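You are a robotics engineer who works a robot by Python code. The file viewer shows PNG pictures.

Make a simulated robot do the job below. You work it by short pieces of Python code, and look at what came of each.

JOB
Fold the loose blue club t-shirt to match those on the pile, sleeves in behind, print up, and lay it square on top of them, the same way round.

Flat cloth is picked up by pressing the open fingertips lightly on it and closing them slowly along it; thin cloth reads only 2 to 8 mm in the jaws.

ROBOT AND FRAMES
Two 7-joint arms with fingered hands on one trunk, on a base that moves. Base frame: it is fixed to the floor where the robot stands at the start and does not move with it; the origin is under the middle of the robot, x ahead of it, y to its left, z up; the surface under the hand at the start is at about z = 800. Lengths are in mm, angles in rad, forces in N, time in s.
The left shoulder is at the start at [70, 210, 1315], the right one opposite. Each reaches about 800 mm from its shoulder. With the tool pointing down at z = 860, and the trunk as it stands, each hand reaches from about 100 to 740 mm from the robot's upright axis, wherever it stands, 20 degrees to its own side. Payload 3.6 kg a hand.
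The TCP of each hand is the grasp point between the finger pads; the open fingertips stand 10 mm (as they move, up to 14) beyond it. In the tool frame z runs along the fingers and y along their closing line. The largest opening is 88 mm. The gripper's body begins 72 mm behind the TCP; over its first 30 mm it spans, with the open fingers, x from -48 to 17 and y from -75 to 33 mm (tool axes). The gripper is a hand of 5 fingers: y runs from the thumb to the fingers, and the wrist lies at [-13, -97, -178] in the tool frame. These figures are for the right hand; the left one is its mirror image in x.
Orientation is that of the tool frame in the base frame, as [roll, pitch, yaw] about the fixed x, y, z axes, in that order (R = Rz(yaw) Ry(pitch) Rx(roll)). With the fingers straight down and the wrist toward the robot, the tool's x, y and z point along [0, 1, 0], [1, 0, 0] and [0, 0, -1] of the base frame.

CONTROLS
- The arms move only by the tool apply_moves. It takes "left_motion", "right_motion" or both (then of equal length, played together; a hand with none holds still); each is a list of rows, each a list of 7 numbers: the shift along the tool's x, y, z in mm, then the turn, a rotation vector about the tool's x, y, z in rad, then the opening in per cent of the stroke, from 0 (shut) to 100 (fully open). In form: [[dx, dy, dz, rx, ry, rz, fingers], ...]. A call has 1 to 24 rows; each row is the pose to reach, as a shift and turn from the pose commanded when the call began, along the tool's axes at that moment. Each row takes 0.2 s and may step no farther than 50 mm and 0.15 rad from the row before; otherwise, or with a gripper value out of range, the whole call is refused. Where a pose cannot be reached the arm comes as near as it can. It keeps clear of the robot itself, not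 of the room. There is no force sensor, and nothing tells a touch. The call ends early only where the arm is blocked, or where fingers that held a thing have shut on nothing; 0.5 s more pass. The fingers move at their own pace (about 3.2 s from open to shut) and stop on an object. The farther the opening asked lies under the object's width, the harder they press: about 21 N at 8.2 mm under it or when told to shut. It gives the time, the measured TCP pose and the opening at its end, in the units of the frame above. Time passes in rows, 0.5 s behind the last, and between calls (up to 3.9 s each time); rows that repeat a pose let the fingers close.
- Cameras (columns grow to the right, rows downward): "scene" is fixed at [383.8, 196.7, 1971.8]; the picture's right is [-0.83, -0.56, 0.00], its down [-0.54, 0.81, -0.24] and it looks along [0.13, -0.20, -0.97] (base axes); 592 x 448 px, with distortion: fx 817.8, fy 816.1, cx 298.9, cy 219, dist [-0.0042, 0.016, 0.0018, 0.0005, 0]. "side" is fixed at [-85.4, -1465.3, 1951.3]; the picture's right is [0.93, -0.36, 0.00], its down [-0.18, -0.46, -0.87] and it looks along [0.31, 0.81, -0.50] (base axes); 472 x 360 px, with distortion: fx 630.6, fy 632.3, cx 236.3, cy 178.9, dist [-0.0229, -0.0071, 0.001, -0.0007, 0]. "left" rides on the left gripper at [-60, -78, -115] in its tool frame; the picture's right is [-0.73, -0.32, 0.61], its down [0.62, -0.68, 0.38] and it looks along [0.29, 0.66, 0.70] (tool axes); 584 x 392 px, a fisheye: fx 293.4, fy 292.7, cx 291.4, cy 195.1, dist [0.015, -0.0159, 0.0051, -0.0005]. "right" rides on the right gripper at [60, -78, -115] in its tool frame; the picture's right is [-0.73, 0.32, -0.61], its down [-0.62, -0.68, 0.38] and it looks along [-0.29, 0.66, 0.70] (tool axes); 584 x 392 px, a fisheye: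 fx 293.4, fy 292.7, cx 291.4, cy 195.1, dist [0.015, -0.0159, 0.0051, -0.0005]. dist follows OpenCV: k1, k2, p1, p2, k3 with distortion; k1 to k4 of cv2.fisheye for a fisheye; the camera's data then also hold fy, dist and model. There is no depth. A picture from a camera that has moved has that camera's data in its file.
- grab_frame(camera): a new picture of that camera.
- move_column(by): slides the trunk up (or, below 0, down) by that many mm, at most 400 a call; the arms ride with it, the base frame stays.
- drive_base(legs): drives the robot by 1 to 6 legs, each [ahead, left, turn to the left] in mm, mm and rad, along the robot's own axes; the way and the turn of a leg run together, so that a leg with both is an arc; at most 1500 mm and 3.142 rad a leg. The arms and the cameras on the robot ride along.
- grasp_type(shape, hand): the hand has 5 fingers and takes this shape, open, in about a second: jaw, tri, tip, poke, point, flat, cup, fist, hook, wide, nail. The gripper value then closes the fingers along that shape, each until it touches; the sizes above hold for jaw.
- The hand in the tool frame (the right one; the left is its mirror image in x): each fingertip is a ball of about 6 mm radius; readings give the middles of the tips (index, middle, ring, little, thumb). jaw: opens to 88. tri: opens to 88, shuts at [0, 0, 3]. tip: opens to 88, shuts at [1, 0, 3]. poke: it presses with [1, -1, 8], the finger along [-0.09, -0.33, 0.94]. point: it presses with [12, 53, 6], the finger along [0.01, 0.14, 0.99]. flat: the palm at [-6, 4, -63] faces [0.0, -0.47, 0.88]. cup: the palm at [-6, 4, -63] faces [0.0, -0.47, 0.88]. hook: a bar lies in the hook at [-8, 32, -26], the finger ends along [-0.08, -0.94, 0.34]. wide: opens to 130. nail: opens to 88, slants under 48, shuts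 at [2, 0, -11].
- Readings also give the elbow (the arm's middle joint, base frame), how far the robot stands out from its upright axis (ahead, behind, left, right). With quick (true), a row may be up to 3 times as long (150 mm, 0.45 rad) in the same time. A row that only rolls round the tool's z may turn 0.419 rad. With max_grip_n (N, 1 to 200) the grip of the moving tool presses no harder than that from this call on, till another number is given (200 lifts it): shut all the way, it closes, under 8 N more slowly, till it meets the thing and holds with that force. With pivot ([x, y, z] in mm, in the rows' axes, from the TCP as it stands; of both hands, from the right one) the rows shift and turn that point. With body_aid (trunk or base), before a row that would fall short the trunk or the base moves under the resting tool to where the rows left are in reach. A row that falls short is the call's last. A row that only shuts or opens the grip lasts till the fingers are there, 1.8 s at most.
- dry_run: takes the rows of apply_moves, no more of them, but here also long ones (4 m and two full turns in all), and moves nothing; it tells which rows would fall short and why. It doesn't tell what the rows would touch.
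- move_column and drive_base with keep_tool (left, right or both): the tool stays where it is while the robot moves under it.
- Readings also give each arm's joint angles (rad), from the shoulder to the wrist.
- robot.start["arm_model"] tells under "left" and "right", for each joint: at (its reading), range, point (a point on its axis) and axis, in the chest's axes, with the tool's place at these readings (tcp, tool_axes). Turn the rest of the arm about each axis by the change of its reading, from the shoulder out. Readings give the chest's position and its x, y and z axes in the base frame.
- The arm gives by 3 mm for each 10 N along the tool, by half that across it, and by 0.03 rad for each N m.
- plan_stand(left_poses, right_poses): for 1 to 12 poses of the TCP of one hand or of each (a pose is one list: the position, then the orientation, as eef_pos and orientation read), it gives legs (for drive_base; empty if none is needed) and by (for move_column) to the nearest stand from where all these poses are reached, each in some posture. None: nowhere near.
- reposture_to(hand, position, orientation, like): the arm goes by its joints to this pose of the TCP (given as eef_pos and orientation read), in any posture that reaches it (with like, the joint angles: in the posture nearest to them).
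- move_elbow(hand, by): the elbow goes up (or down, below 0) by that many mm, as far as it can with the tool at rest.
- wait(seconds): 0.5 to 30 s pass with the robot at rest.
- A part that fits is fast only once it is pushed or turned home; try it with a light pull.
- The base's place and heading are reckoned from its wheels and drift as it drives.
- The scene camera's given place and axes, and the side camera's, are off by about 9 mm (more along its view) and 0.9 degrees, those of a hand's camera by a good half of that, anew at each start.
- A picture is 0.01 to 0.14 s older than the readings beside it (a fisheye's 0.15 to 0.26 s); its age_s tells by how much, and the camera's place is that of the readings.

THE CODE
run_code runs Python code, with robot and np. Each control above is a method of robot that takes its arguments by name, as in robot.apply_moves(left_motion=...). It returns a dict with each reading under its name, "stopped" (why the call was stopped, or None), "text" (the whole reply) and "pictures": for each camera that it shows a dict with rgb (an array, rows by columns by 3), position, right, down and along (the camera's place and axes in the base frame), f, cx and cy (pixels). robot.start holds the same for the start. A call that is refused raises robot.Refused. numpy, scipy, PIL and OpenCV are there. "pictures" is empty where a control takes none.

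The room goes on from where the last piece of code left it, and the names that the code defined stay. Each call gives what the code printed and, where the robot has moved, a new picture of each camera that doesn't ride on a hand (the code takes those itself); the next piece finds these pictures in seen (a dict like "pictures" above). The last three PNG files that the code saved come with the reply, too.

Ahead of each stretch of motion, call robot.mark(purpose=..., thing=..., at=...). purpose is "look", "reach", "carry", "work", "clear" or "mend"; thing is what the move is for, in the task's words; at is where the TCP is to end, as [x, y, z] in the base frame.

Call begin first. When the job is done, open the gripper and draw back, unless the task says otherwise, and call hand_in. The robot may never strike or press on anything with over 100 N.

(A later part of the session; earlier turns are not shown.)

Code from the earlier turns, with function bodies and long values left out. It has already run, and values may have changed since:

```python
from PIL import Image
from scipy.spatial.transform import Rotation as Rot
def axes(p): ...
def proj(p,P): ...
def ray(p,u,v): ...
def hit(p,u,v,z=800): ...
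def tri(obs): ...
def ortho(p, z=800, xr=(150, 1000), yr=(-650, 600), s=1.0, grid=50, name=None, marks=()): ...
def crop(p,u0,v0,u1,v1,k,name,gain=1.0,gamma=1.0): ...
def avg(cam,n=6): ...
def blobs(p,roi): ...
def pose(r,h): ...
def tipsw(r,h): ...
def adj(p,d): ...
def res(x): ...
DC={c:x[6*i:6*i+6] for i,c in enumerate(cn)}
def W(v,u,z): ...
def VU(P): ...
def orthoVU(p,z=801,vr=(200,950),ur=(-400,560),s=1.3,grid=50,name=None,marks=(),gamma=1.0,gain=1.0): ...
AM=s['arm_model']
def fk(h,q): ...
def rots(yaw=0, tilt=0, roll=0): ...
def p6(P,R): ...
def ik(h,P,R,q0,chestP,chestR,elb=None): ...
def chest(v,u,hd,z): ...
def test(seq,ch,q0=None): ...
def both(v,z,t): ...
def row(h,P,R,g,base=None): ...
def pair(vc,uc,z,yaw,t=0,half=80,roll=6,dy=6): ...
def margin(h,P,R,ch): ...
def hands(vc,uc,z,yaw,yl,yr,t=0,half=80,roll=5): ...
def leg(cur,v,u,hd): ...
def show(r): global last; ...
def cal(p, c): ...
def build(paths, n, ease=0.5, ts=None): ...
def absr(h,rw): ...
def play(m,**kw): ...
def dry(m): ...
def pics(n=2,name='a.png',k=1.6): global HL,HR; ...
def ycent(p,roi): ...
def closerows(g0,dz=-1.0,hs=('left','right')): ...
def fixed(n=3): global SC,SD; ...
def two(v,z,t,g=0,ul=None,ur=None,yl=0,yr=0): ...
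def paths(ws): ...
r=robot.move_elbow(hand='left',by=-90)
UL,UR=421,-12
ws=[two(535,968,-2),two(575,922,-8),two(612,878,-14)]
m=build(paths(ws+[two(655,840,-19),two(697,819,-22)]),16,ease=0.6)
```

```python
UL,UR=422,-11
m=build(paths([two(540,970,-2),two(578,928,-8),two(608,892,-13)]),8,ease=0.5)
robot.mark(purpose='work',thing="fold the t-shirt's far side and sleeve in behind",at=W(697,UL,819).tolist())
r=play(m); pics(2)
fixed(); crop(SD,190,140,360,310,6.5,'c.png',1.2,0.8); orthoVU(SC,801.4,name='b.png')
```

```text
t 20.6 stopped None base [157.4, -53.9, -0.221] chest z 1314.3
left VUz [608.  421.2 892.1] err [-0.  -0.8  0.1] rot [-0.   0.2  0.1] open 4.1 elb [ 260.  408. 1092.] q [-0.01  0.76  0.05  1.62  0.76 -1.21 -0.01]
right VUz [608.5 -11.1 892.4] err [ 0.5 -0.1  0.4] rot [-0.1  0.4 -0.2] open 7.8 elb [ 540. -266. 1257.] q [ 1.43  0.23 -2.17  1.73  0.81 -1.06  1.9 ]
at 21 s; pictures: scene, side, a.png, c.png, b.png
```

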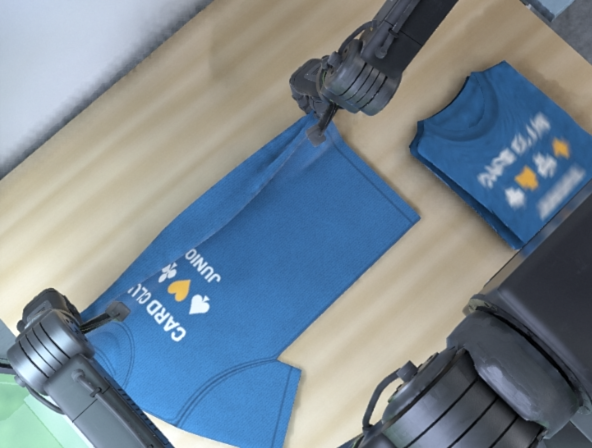

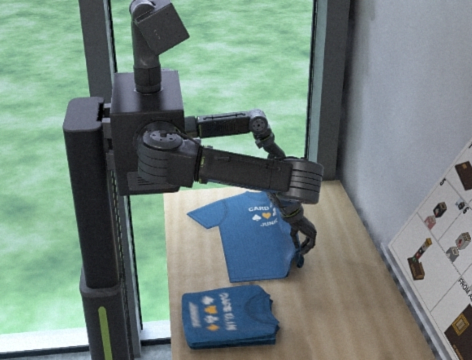

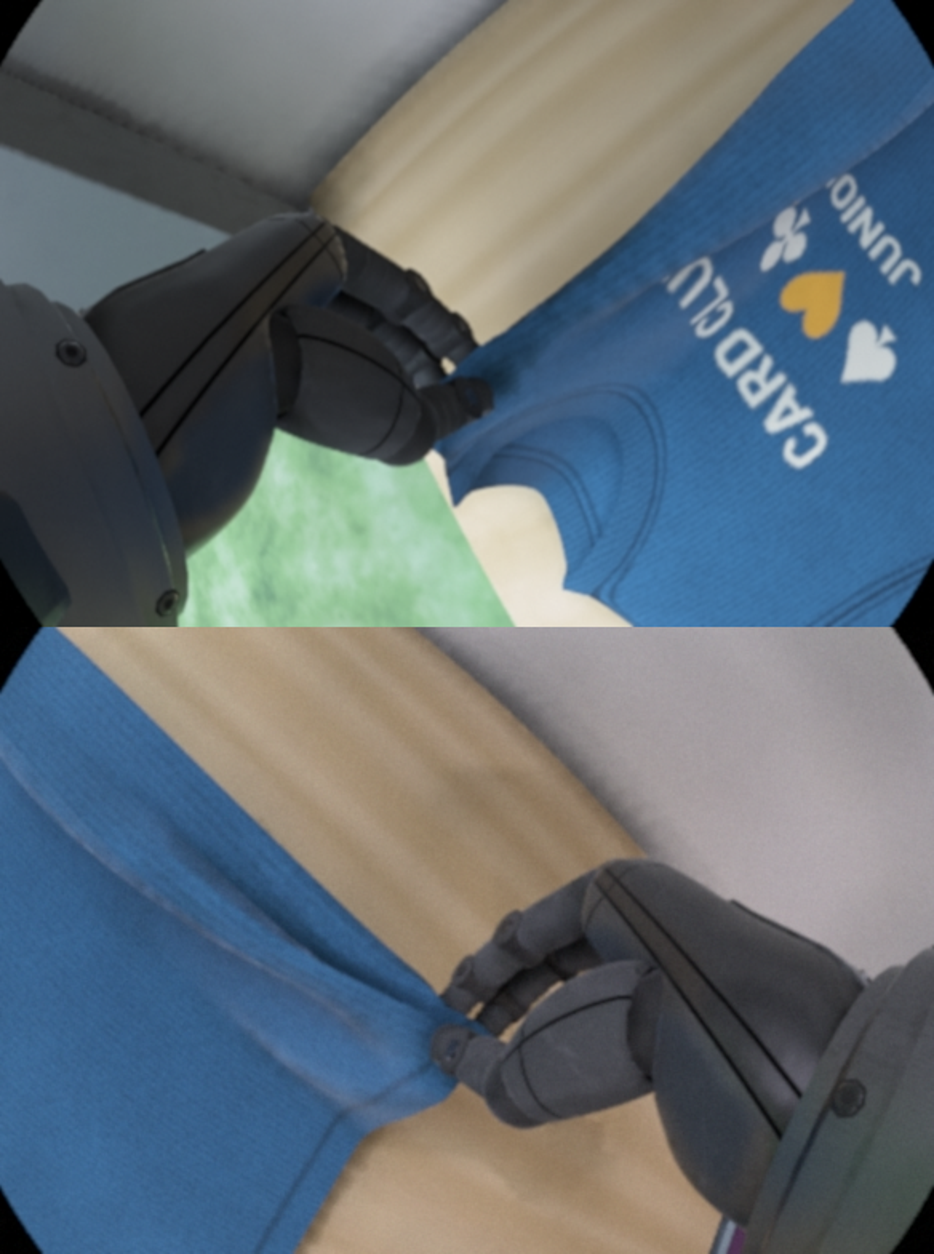

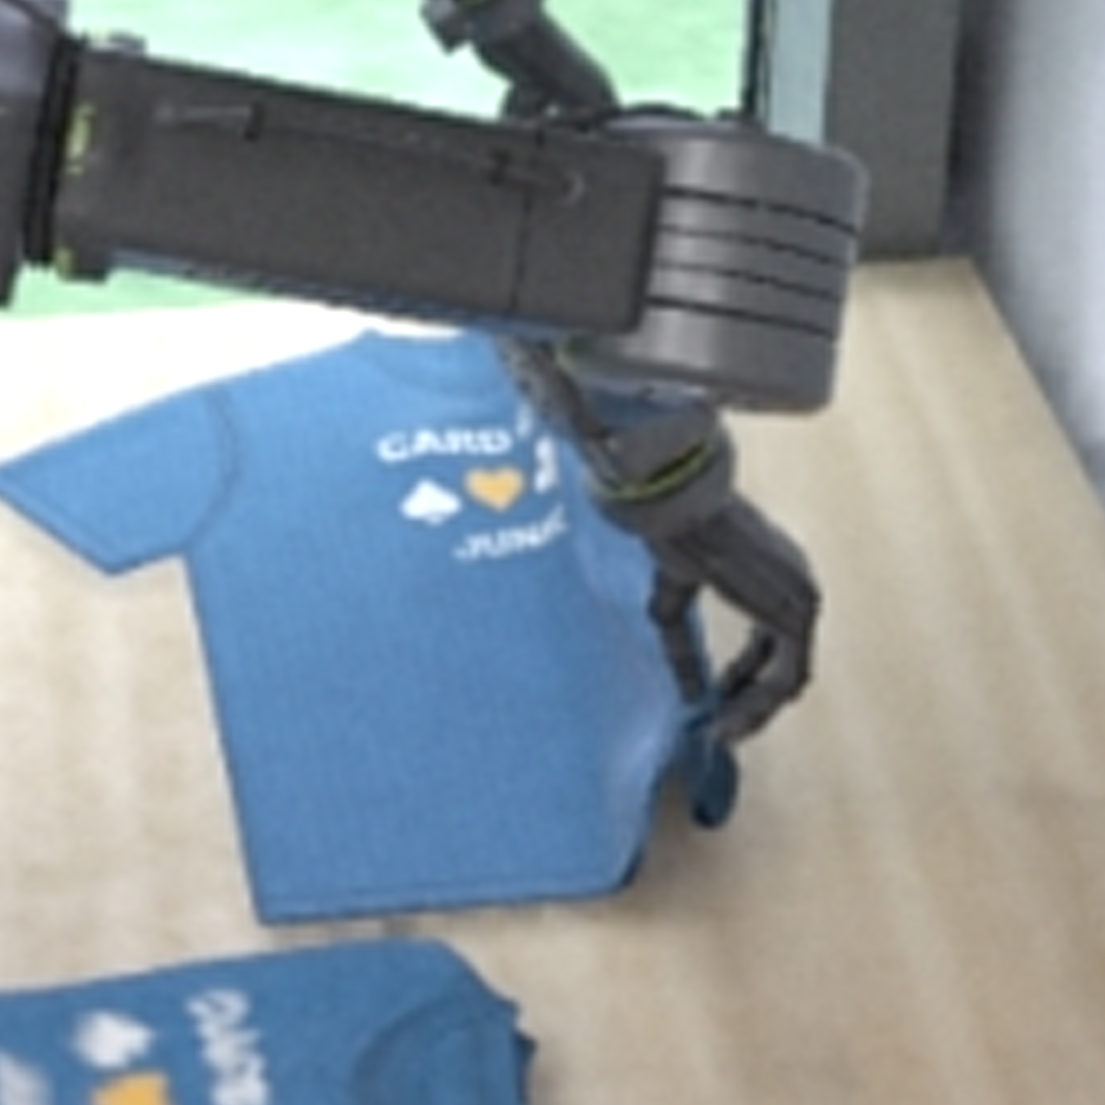

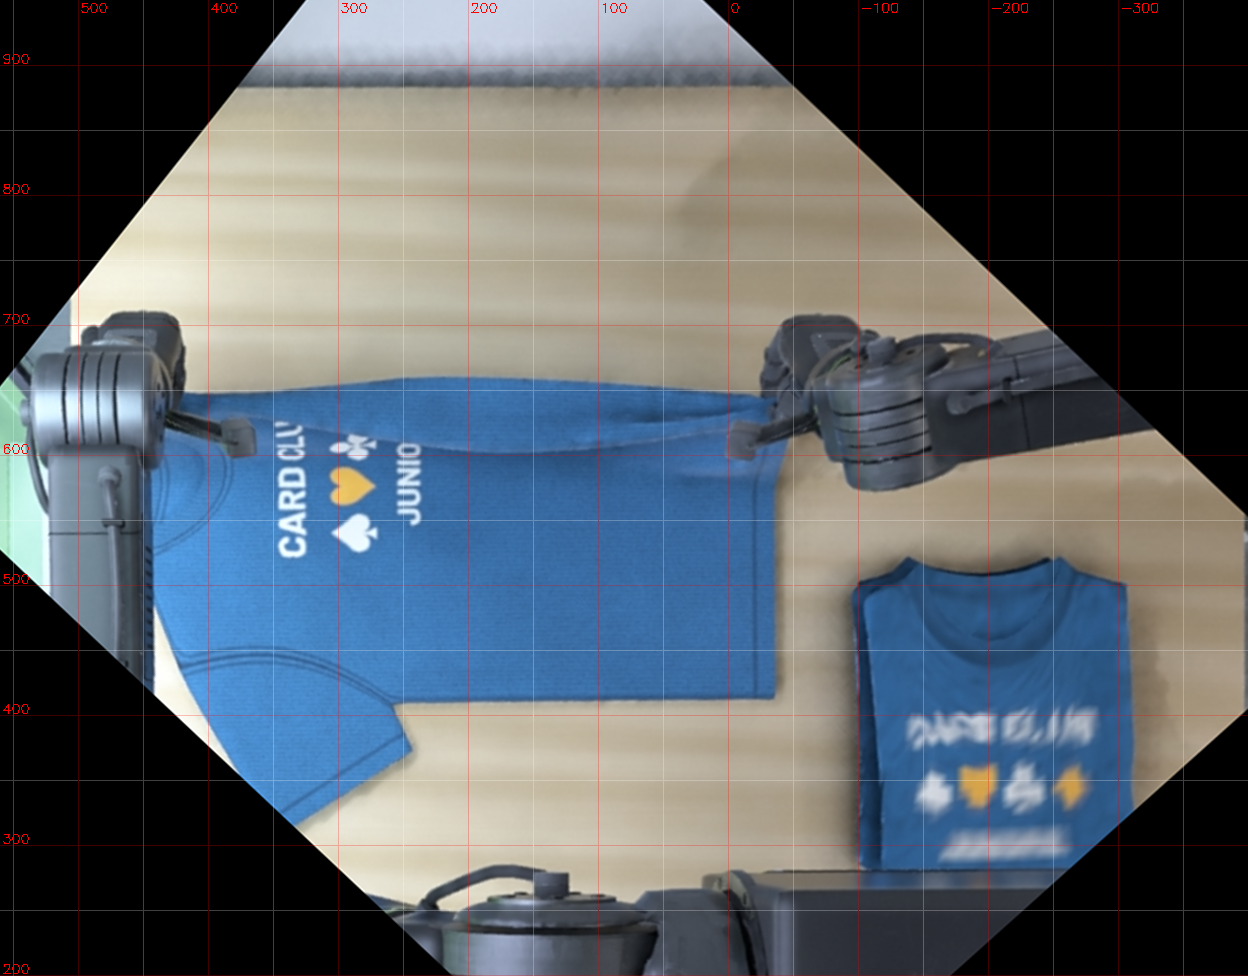

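```python
m=build(paths([two(630,864,-16),two(667,836,-20),two(703,820,-22)]),8,ease=0.6)
if dry(m):
    r=play(m); pics(2)
    fixed(); crop(SD,190,140,360,310,6.5,'c.png',1.2,0.8); orthoVU(SC,801.4,name='b.png')
```

```text
every row is in reach
t 23.1 stopped None base [157.4, -53.9, -0.221] chest z 1314.7
left VUz [702.8 421.4 819.2] err [-0.2 -0.6 -0.8] rot [ 0.1 -0.1  0.1] open 4.1 elb [ 412.  346. 1111.] q [ 0.62  0.52 -0.24  0.72  0.65 -1.09 -0.29]
right VUz [703.5 -10.4 820.8] err [0.5 0.6 0.8] rot [-0.2  0.2 -0.3] open 7.4 elb [ 519. -213. 1183.] q [ 1.17  0.06 -1.97  0.93  1.18 -0.87  1.17]
at 23 s; pictures: scene, side, a.png, c.png, b.png
```

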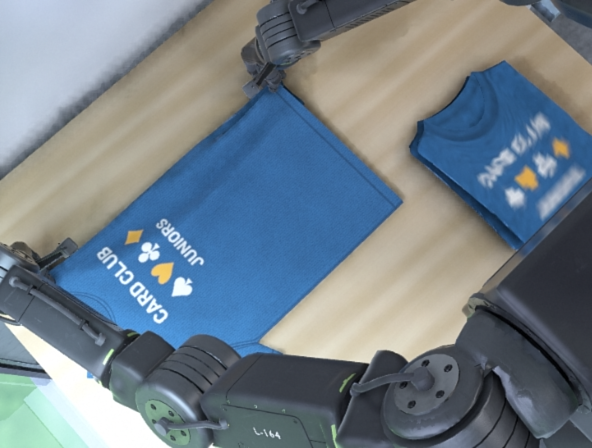

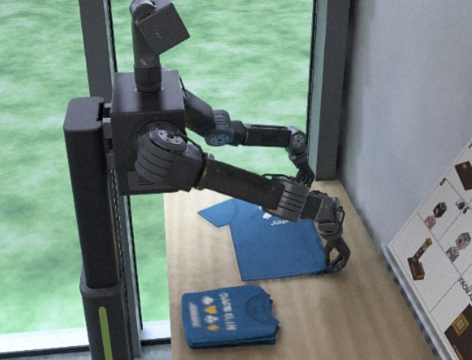

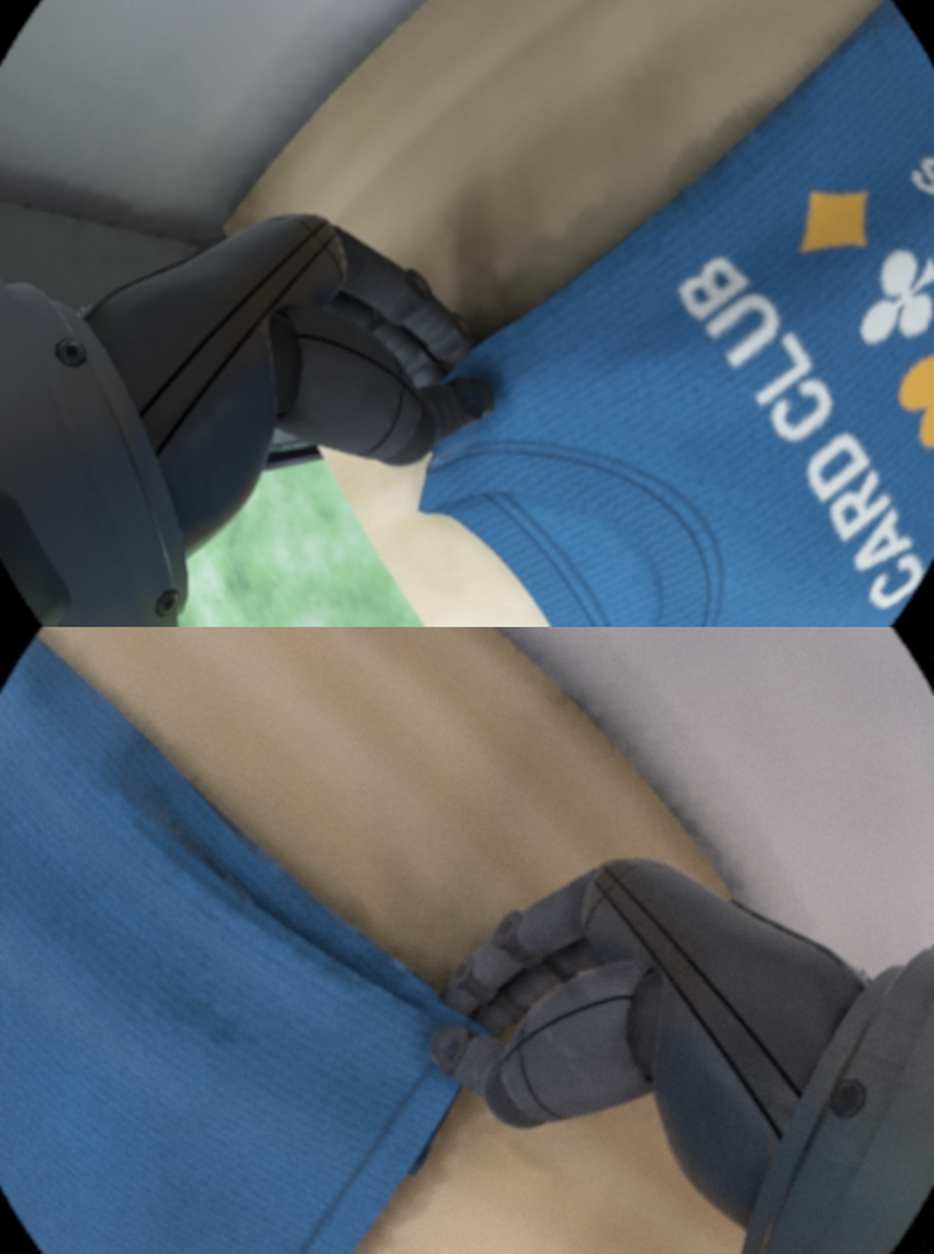

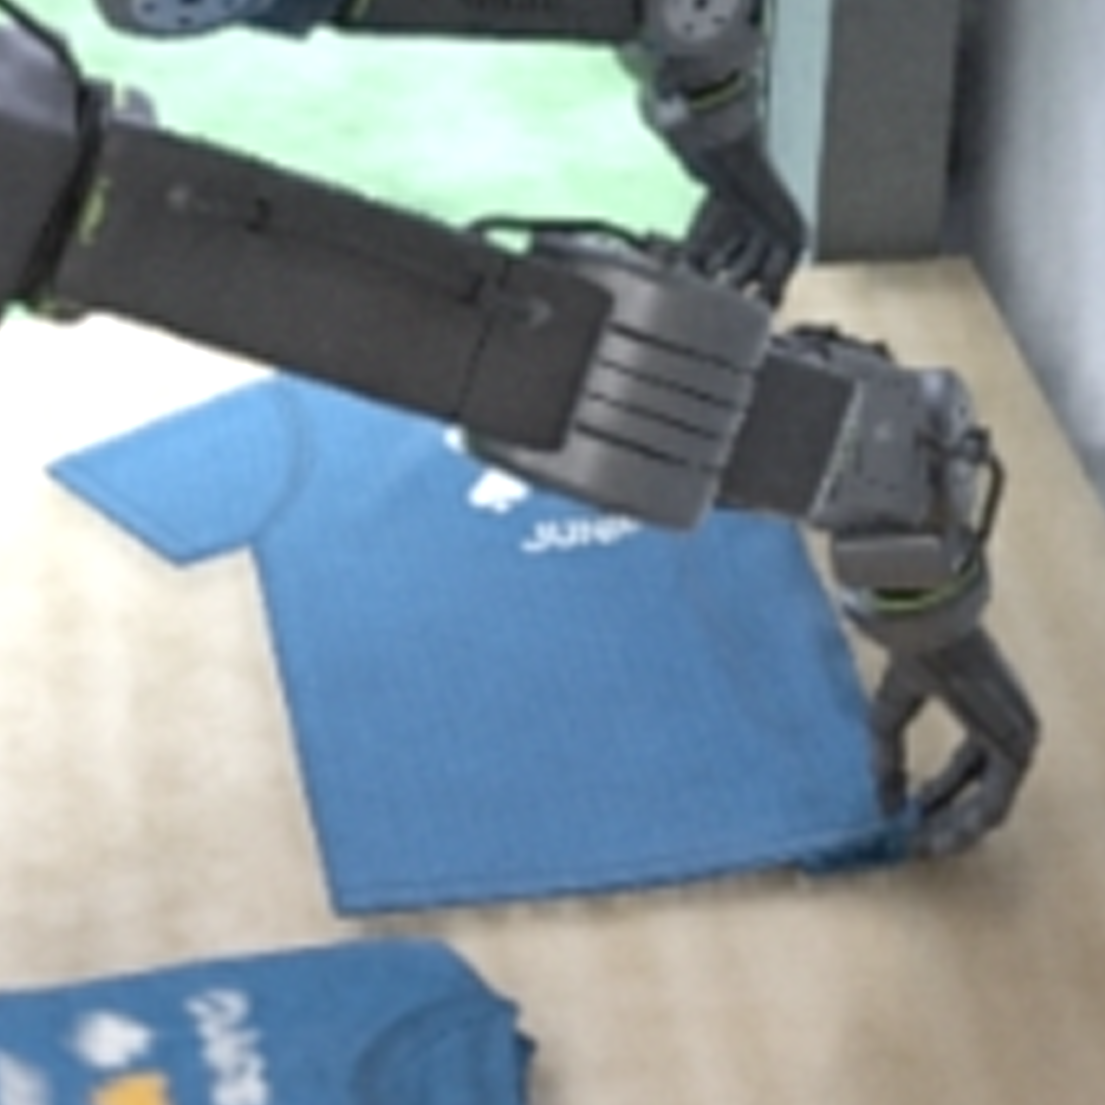

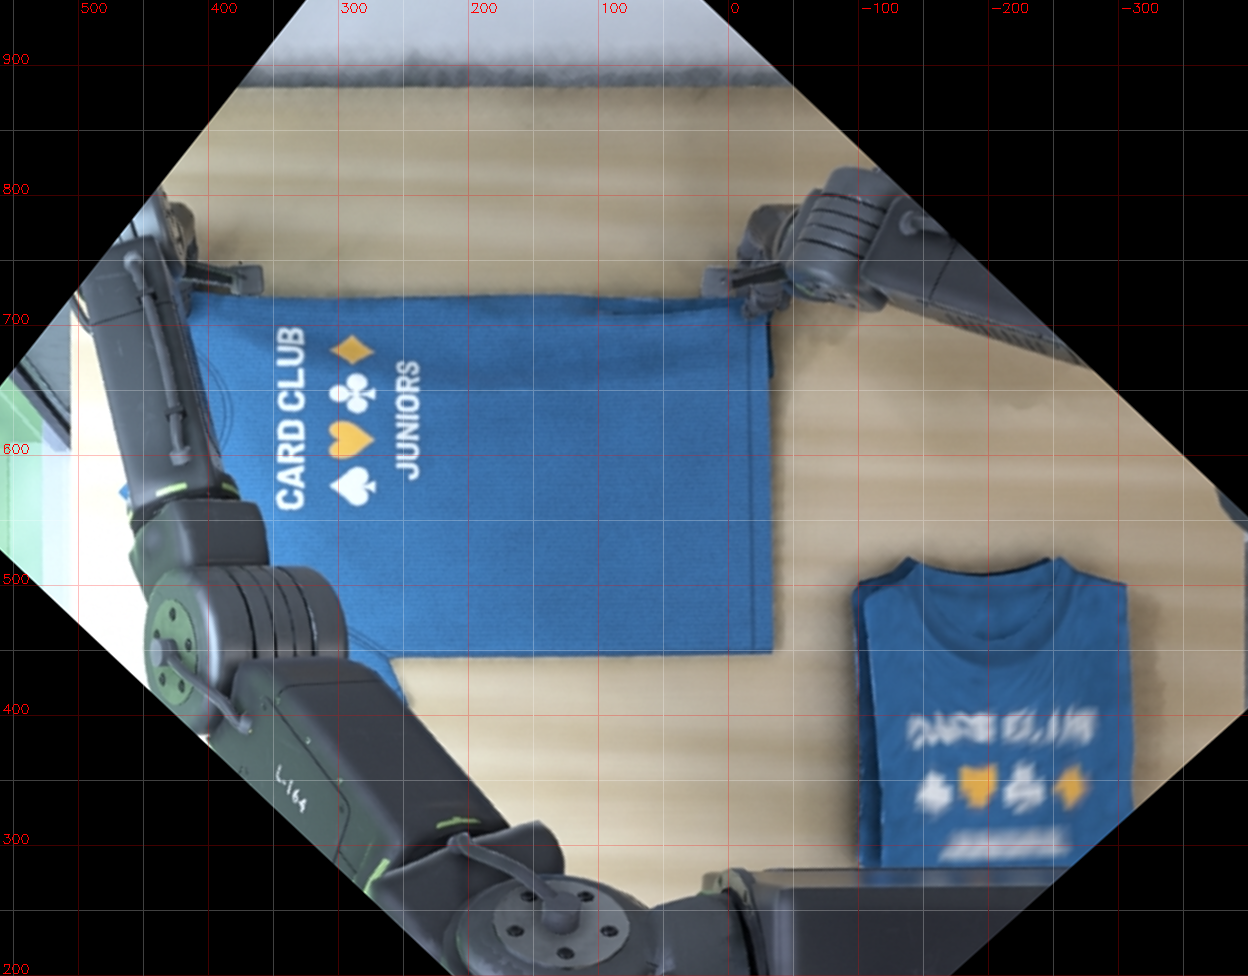

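```python
robot.mark(purpose='clear',thing="the t-shirt's far fold",at=W(705,UL,870).tolist())
m=build(paths([two(704,823,-22,18),two(706,827,-22,32),two(716,848,-17,40),two(700,880,-9,50)]),11,ease=0,ts=np.array([0,3,6,8.5,11])/11)
if dry(m):
    r=play(m); pics(2)
    fixed(); crop(SD,190,140,360,310,6.5,'c.png',1.2,0.8); orthoVU(SC,801.4,name='b.png')
```

```text
every row is in reach
t 26.9 stopped None base [157.4, -53.9, -0.221] chest z 1315.7
left VUz [700.5 421.5 879.8] err [ 0.5 -0.5 -0.2] rot [ 0.1 -0.  -0.1] open 44.0 elb [ 343.  379. 1092.] q [ 0.34  0.64 -0.11  1.24  0.7  -1.1  -0.14]
right VUz [699.6 -12.  880.2] err [-0.4 -1.   0.2] rot [-0.   0.2 -0. ] open 43.3 elb [ 535. -256. 1229.] q [ 1.32  0.2  -2.05  1.38  0.82 -0.96  1.63]
at 27 s; pictures: scene, side, a.png, c.png, b.png
```

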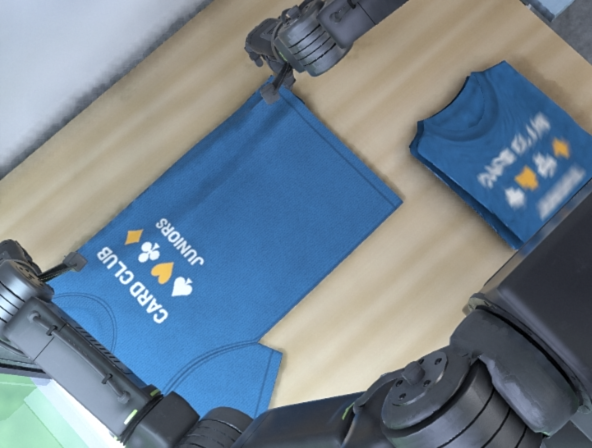

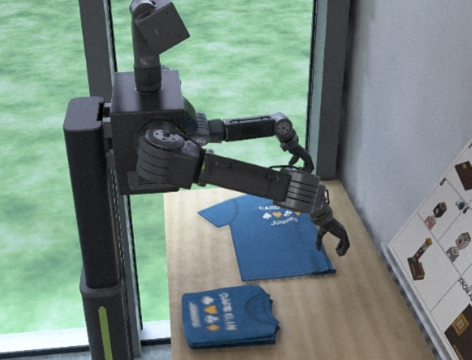

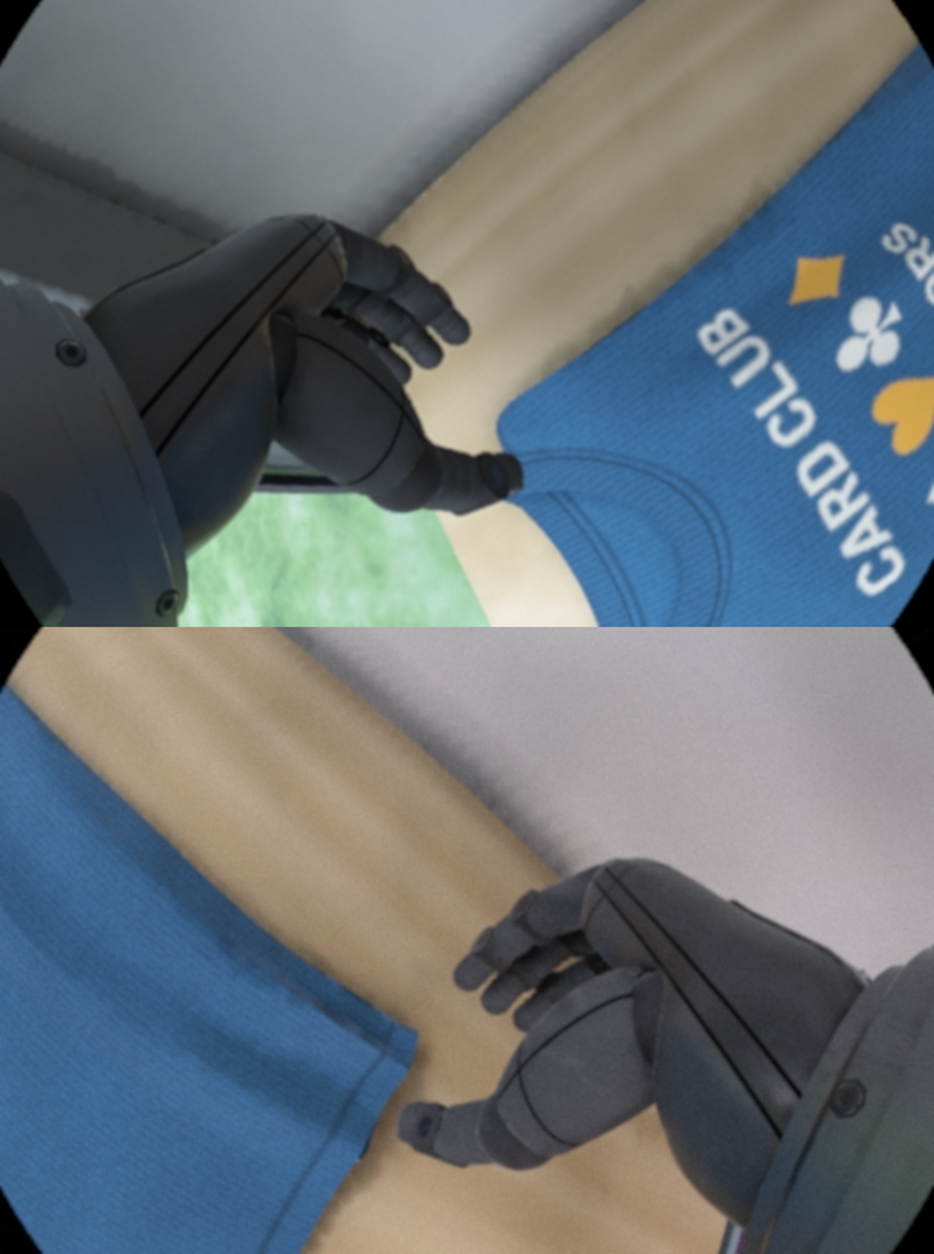

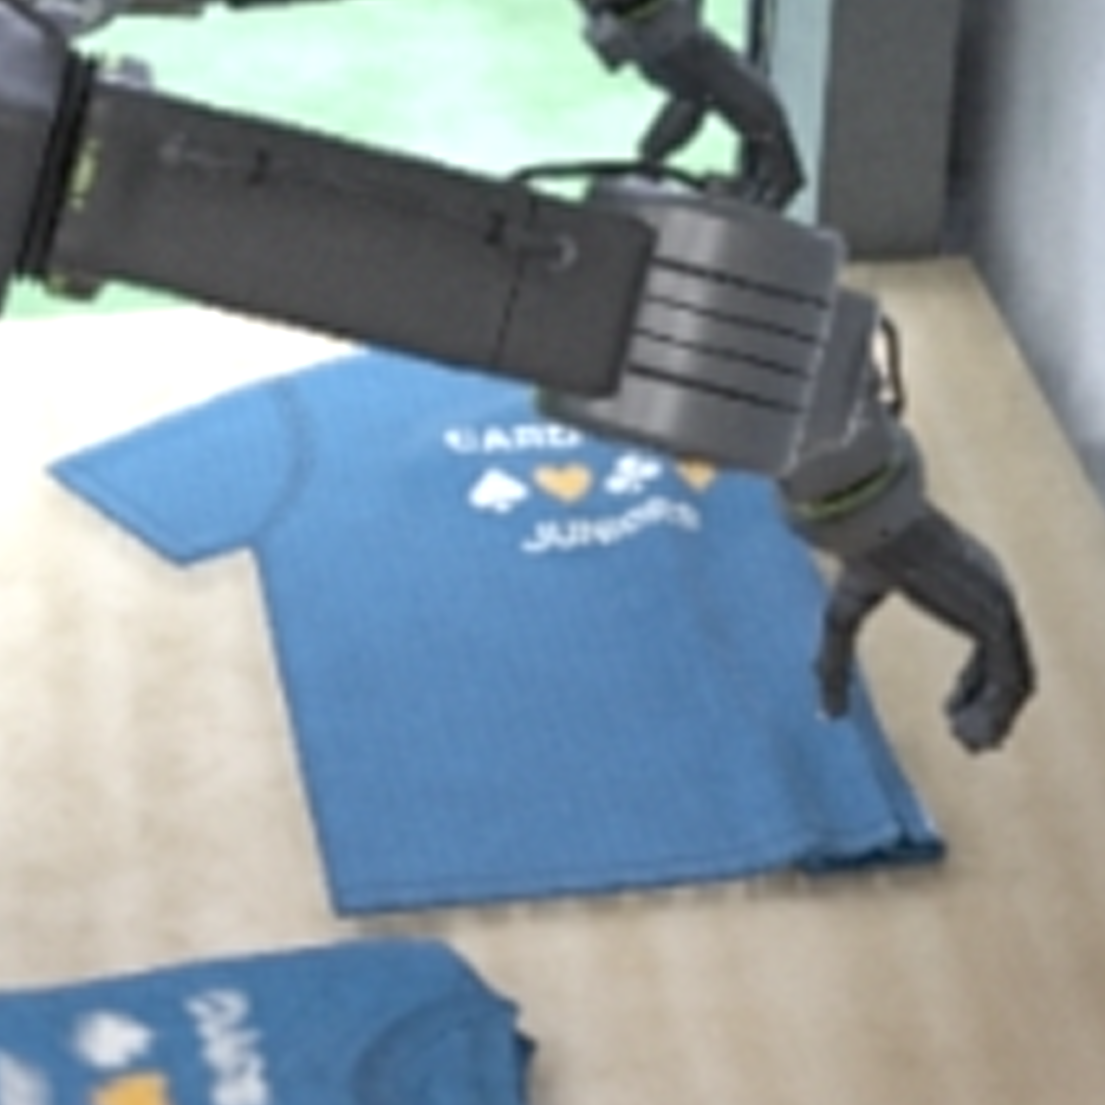

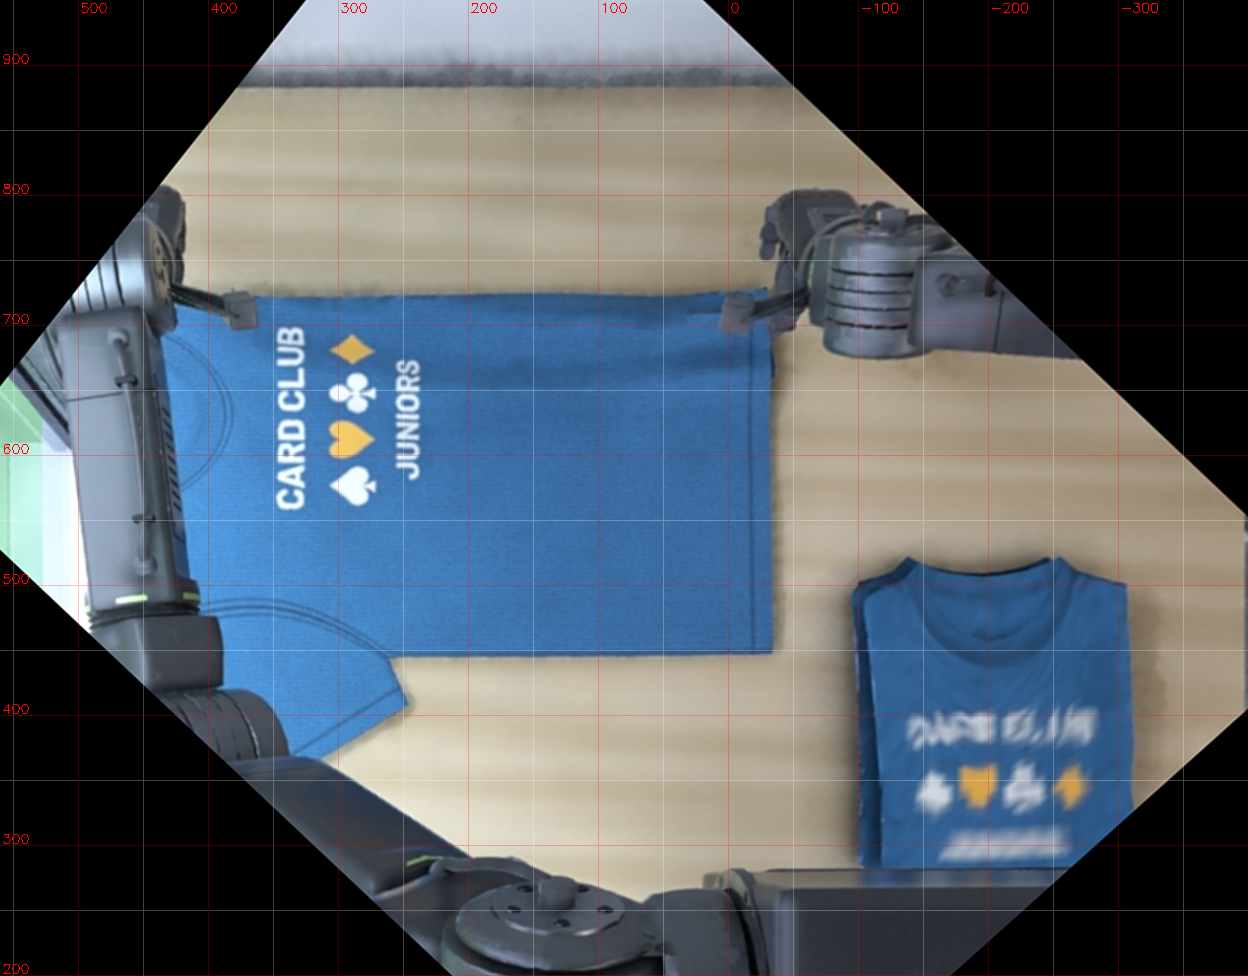

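```python
def chest_of(r):
    a=r['robot x, y, heading'][2]
    return np.array(r['chest position']),Rot.from_rotvec([0,0,a]).as_matrix()
def jac(h,q):
    p,R,_=fk(h,q);J=np.zeros((6,7))
    for i in range(7):
        d=q.copy();d[i]+=1e-5;p2,R2,_=fk(h,d)
        J[:3,i]=(p2-p)/1e-5/1000;J[3:,i]=Rot.from_matrix(R2@R.T).as_rotvec()/1e-5
    return p,R,J
def track(h,q,poses,ch,w=np.ones(7)):
    lo,hi=np.array(AM[h]['range']).T; q=np.array(q,float); out=[]
    for P,R in poses:
        Pc=ch[1].T@(P-ch[0]);Rc=ch[1].T@R
        for it in range(4):
            p,Rr,J=jac(h,q); e=np.r_[(Pc-p)/1000,Rot.from_matrix(Rc@Rr.T).as_rotvec()]
            ww=w.copy()
            for k in range(3):
                Jw=J*ww; dq=ww*(Jw.T@np.linalg.solve(Jw@Jw.T+1e-5*np.eye(6),e))
                bad=((q+dq>hi)|(q+dq<lo))&(ww>0.02)
                if not bad.any(): break
                ww[bad]=0.01
            q=np.clip(q+dq,lo,hi)
        p,Rr,pts=fk(h,q); out.append((q.copy(),VU(ch[1]@pts[3]+ch[0]),np.linalg.norm(p-Pc)))
    return out
def lin(ws,n=5):
    o=[]
    for a,b in zip(ws[:-1],ws[1:]):
        rv=Rot.from_matrix(a[1].T@b[1]).as_rotvec()
        o+=[(a[0]+(b[0]-a[0])*t,a[1]@Rot.from_rotvec(rv*t).as_matrix()) for t in np.arange(1,n+1)/n]
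    return o
ch=chest_of(last)
segs=[([0.2,0.87,-0.52,1.25,0.88,-0.53,0.1],[0.98,0.23,-1.87,1.37,0.29,-1.07,1.74],[two(661,811,0),two(650,840,0),two(590,920,0),two(506,994,3)],'L -0.96 .93 .7 (106,451,1201) R 1.83 -.08 -2.34'),
([-0.62,0.64,0.67,2.2,0.92,-1.14,-0.07],[1.83,-0.07,-2.35,2.31,0.75,-1.41,2.64],[two(506,994,3),two(540,970,-2),two(578,928,-8),two(608,892,-13)],'L -0.01 .76 .05 (260,408,1092) R 1.43 .23 -2.17'),
([0.62,0.52,-0.24,0.72,0.65,-1.09,-0.29],[1.17,0.06,-1.97,0.93,1.18,-0.87,1.17],[two(703,820,-22),two(716,848,-17),two(700,880,-9)],'L .34 .64 -.11 (343,379,1092) R 1.32 .2 -2.05')]
for ql,qr,ws,tr in segs:
    a=track('left',ql,lin([w[0] for w in ws]),ch)[-1]; b=track('right',qr,lin([w[1] for w in ws]),ch)[-1]
    print(a[0].round(2),a[1].round(),b[0].round(2),b[1].round(),'|',tr)
```

```text
[-1.14  1.06  0.75  2.19  0.91 -0.68  0.36] [ 119.  473. 1241.] [ 1.86 -0.11 -2.37  2.31  0.76 -1.37  2.69] [ 537. -165. 1383.] | L -0.96 .93 .7 (106,451,1201) R 1.83 -.08 -2.34
[ 0.    0.75  0.04  1.6   0.76 -1.2  -0.02] [ 262.  408. 1093.] [ 1.65  0.   -2.49  1.72  0.93 -0.81  2.16] [ 549. -202. 1319.] | L -0.01 .76 .05 (260,408,1092) R 1.43 .23 -2.17
[ 0.35  0.64 -0.11  1.22  0.7  -1.09 -0.15] [ 346.  379. 1093.] [ 1.31  0.19 -2.04  1.36  0.83 -0.96  1.61] [ 535. -252. 1227.] | L .34 .64 -.11 (343,379,1092) R 1.32 .2 -2.05
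at 27 s; pictures: none, as the robot has not moved
```

```python
def postd(e): return np.hypot(max(e[0]-100,23-e[0],0),max(514-e[1],0))
def fold2(t,yl,yr,ul=418,ur=-10):
    k=dict(ul=ul,ur=ur)
    return [two(700,880,-9),two(590,870,0,yl=yl,yr=yr,**k),two(524.5,811,0,yl=yl,yr=yr,**k),two(545,850,2,yl=yl,yr=yr,**k),two(625,935,8,yl=yl,yr=yr,**k),two(715,985,15,yl=yl,yr=yr,**k),two(630,900,t*.9,yl=yl,yr=yr,**k),two(545,822,t,yl=yl,yr=yr,**k),two(530,860,t*.8,yl=yl,yr=yr,**k)]
for t,yl,yr in ((25,0,0),(20,0,0),(20,10,10),(25,10,10),(20,15,15)):
    ws=fold2(t,yl,yr)
    a=track('left',last['left_joint angles'],lin([w[0] for w in ws]),ch); b=track('right',last['right_joint angles'],lin([w[1] for w in ws]),ch)
    print(t,yl,yr,'min post',round(min(postd(x[1]) for x in a)),'maxU',round(max(x[1][1] for x in a)),'err',round(max(x[2] for x in a),1),round(max(x[2] for x in b),1))
    for i in (9,24,34,39): print('    ',a[i][1].round(),a[i][0].round(2),b[i][1].round(),b[i][0].round(2))
```

```text
25 0 0 min post 107 maxU 419 err 0.0 47.1
     [ 155.  384. 1084.] [-0.44  0.64  0.18  1.67  0.78 -0.68 -0.16] [ 502. -252. 1154.] [ 1.07  0.18 -2.23  1.76  0.24 -1.36  2.2 ]
     [ 287.  402. 1091.] [ 0.11  0.72  0.08  1.63  0.75 -0.88 -0.04] [ 542. -277. 1272.] [ 1.47  0.27 -2.06  1.74  0.4  -1.27  1.95]
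     [ 149.  419. 1119.] [-0.54  0.82 -0.07  1.57  1.13  0.1  -0.33] [ 501. -174. 1157.] [ 1.1  -0.09 -2.57  1.5   0.1  -1.41  2.58]
     [ 111.  385. 1105.] [-0.64  0.64  0.26  1.78  1.02 -0.28 -0.36] [ 526. -147. 1227.] [ 1.35 -0.19 -2.57  1.77  0.34 -1.41  2.69]
20 0 0 min post 123 maxU 406 err 0.0 34.5
     [ 155.  384. 1084.] [-0.44  0.64  0.18  1.67  0.78 -0.68 -0.16] [ 502. -252. 1154.] [ 1.07  0.18 -2.23  1.76  0.24 -1.36  2.2 ]
     [ 287.  402. 1091.] [ 0.11  0.72  0.08  1.63  0.75 -0.88 -0.04] [ 542. -277. 1272.] [ 1.47  0.27 -2.06  1.74  0.4  -1.27  1.95]
     [ 141.  398. 1102.] [-0.53  0.71  0.07  1.61  1.05 -0.13 -0.35] [ 512. -173. 1176.] [ 1.17 -0.1  -2.57  1.6   0.19 -1.41  2.59]
     [ 116.  384. 1102.] [-0.62  0.63  0.28  1.8   0.92 -0.39 -0.26] [ 530. -148. 1237.] [ 1.38 -0.18 -2.57  1.82  0.38 -1.41  2.69]
20 10 10 min post 149 maxU 391 err 0.0 0.0
     [ 151.  369. 1074.] [-0.44  0.58  0.19  1.71  0.55 -0.71  0.11] [ 502. -267. 1158.] [ 1.08  0.23 -2.24  1.79  0.16 -1.26  2.08]
     [ 288.  386. 1078.] [ 0.11  0.65  0.09  1.69  0.49 -0.94  0.2 ] [ 538. -298. 1277.] [ 1.48  0.34 -2.08  1.77  0.33 -1.1   1.86]
     [ 129.  350. 1070.] [-0.51  0.5   0.2   1.67  0.47 -0.26  0.11] [ 435. -306. 1091.] [ 0.74  0.37 -1.98  1.74 -0.43 -1.38  1.92]
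     [ 110.  359. 1085.] [-0.6   0.53  0.29  1.86  0.49 -0.45  0.15] [ 402. -331. 1076.] [ 0.6   0.46 -1.73  1.93 -0.41 -1.4   1.65]
25 10 10 min post 149 maxU 391 err 0.0 0.0
     [ 151.  369. 1074.] [-0.44  0.58  0.19  1.71  0.55 -0.71  0.11] [ 502. -267. 1158.] [ 1.08  0.23 -2.24  1.79  0.16 -1.26  2.08]
     [ 288.  386. 1078.] [ 0.11  0.65  0.09  1.69  0.49 -0.94  0.2 ] [ 538. -298. 1277.] [ 1.48  0.34 -2.08  1.77  0.33 -1.1   1.86]
     [ 125.  345. 1069.] [-0.52  0.49  0.19  1.64  0.46 -0.13  0.11] [ 422. -306. 1081.] [ 0.69  0.37 -1.97  1.71 -0.56 -1.4   1.95]
     [ 105.  354. 1085.] [-0.61  0.51  0.29  1.84  0.47 -0.35  0.15] [ 395. -331. 1072.] [ 0.57  0.46 -1.75  1.91 -0.51 -1.41  1.68]
20 15 15 min post 157 maxU 387 err 0.0 0.0
     [ 150.  361. 1069.] [-0.44  0.55  0.2   1.73  0.45 -0.74  0.23] [ 502. -275. 1160.] [ 1.09  0.26 -2.25  1.8   0.12 -1.2   2.01]
     [ 291.  378. 1072.] [ 0.12  0.62  0.08  1.72  0.38 -0.98  0.31] [ 536. -307. 1278.] [ 1.49  0.37 -2.08  1.78  0.3  -1.01  1.81]
     [ 128.  330. 1059.] [-0.49  0.43  0.23  1.7   0.26 -0.31  0.28] [ 483. -280. 1133.] [ 0.98  0.27 -2.28  1.76 -0.31 -1.4   2.14]
     [ 110.  347. 1077.] [-0.58  0.49  0.29  1.88  0.31 -0.5   0.32] [ 462. -318. 1123.] [ 0.89  0.41 -2.06  1.95 -0.29 -1.41  1.88]
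at 27 s; pictures: none, as the robot has not moved
```

```python
UL,UR=418,-9; YL,YR=4,9
robot.mark(purpose='reach',thing="the t-shirt's near side, at shoulder and hem",at=W(524.5,UL,811).tolist())
m=build(paths([two(590,872,0,57,yl=YL,yr=YR),two(530,838,0,57,yl=YL,yr=YR),two(524.5,818,0,57,yl=YL,yr=YR)]),10,ease=0.8)
m2=build(paths([two(524.5,808.3,0,57,yl=YL,yr=YR)]),1)
for k in m: m[k]+= [list((np.array(m[k][-1])*0.35+np.array(m2[k][0])*0.65)),m2[k][0]]
if dry(m):
    r=play(m); pics(2)
    a=orthoVU(HL,801.4,(450,630),(330,490),4,grid=10,marks=VU(tipsw(last,'left')))
    b=orthoVU(HR,801.4,(450,630),(-80,80),4,grid=10,marks=VU(tipsw(last,'right')))
    Image.fromarray(np.hstack([a,b])).save('c.png')
    fixed(); orthoVU(SC,801.4,name='b.png')
```

```text
every row is in reach
t 30.0 stopped None base [157.4, -53.9, -0.221] chest z 1315.3
left VUz [524.6 417.1 811.1] err [ 0.1 -0.9  2.8] rot [-0.2  0.2 -0. ] open 48.8 elb [ 151.  376. 1079.] q [-0.44  0.61  0.19  1.69  0.68 -0.69 -0.05]
right VUz [524.1  -9.6 811.1] err [-0.4 -0.6  2.8] rot [-0.2  0.2  0. ] open 50.0 elb [ 502. -266. 1157.] q [ 1.09  0.22 -2.25  1.78  0.16 -1.27  2.1 ]
at 30 s; pictures: scene, side, a.png, c.png, b.png
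```

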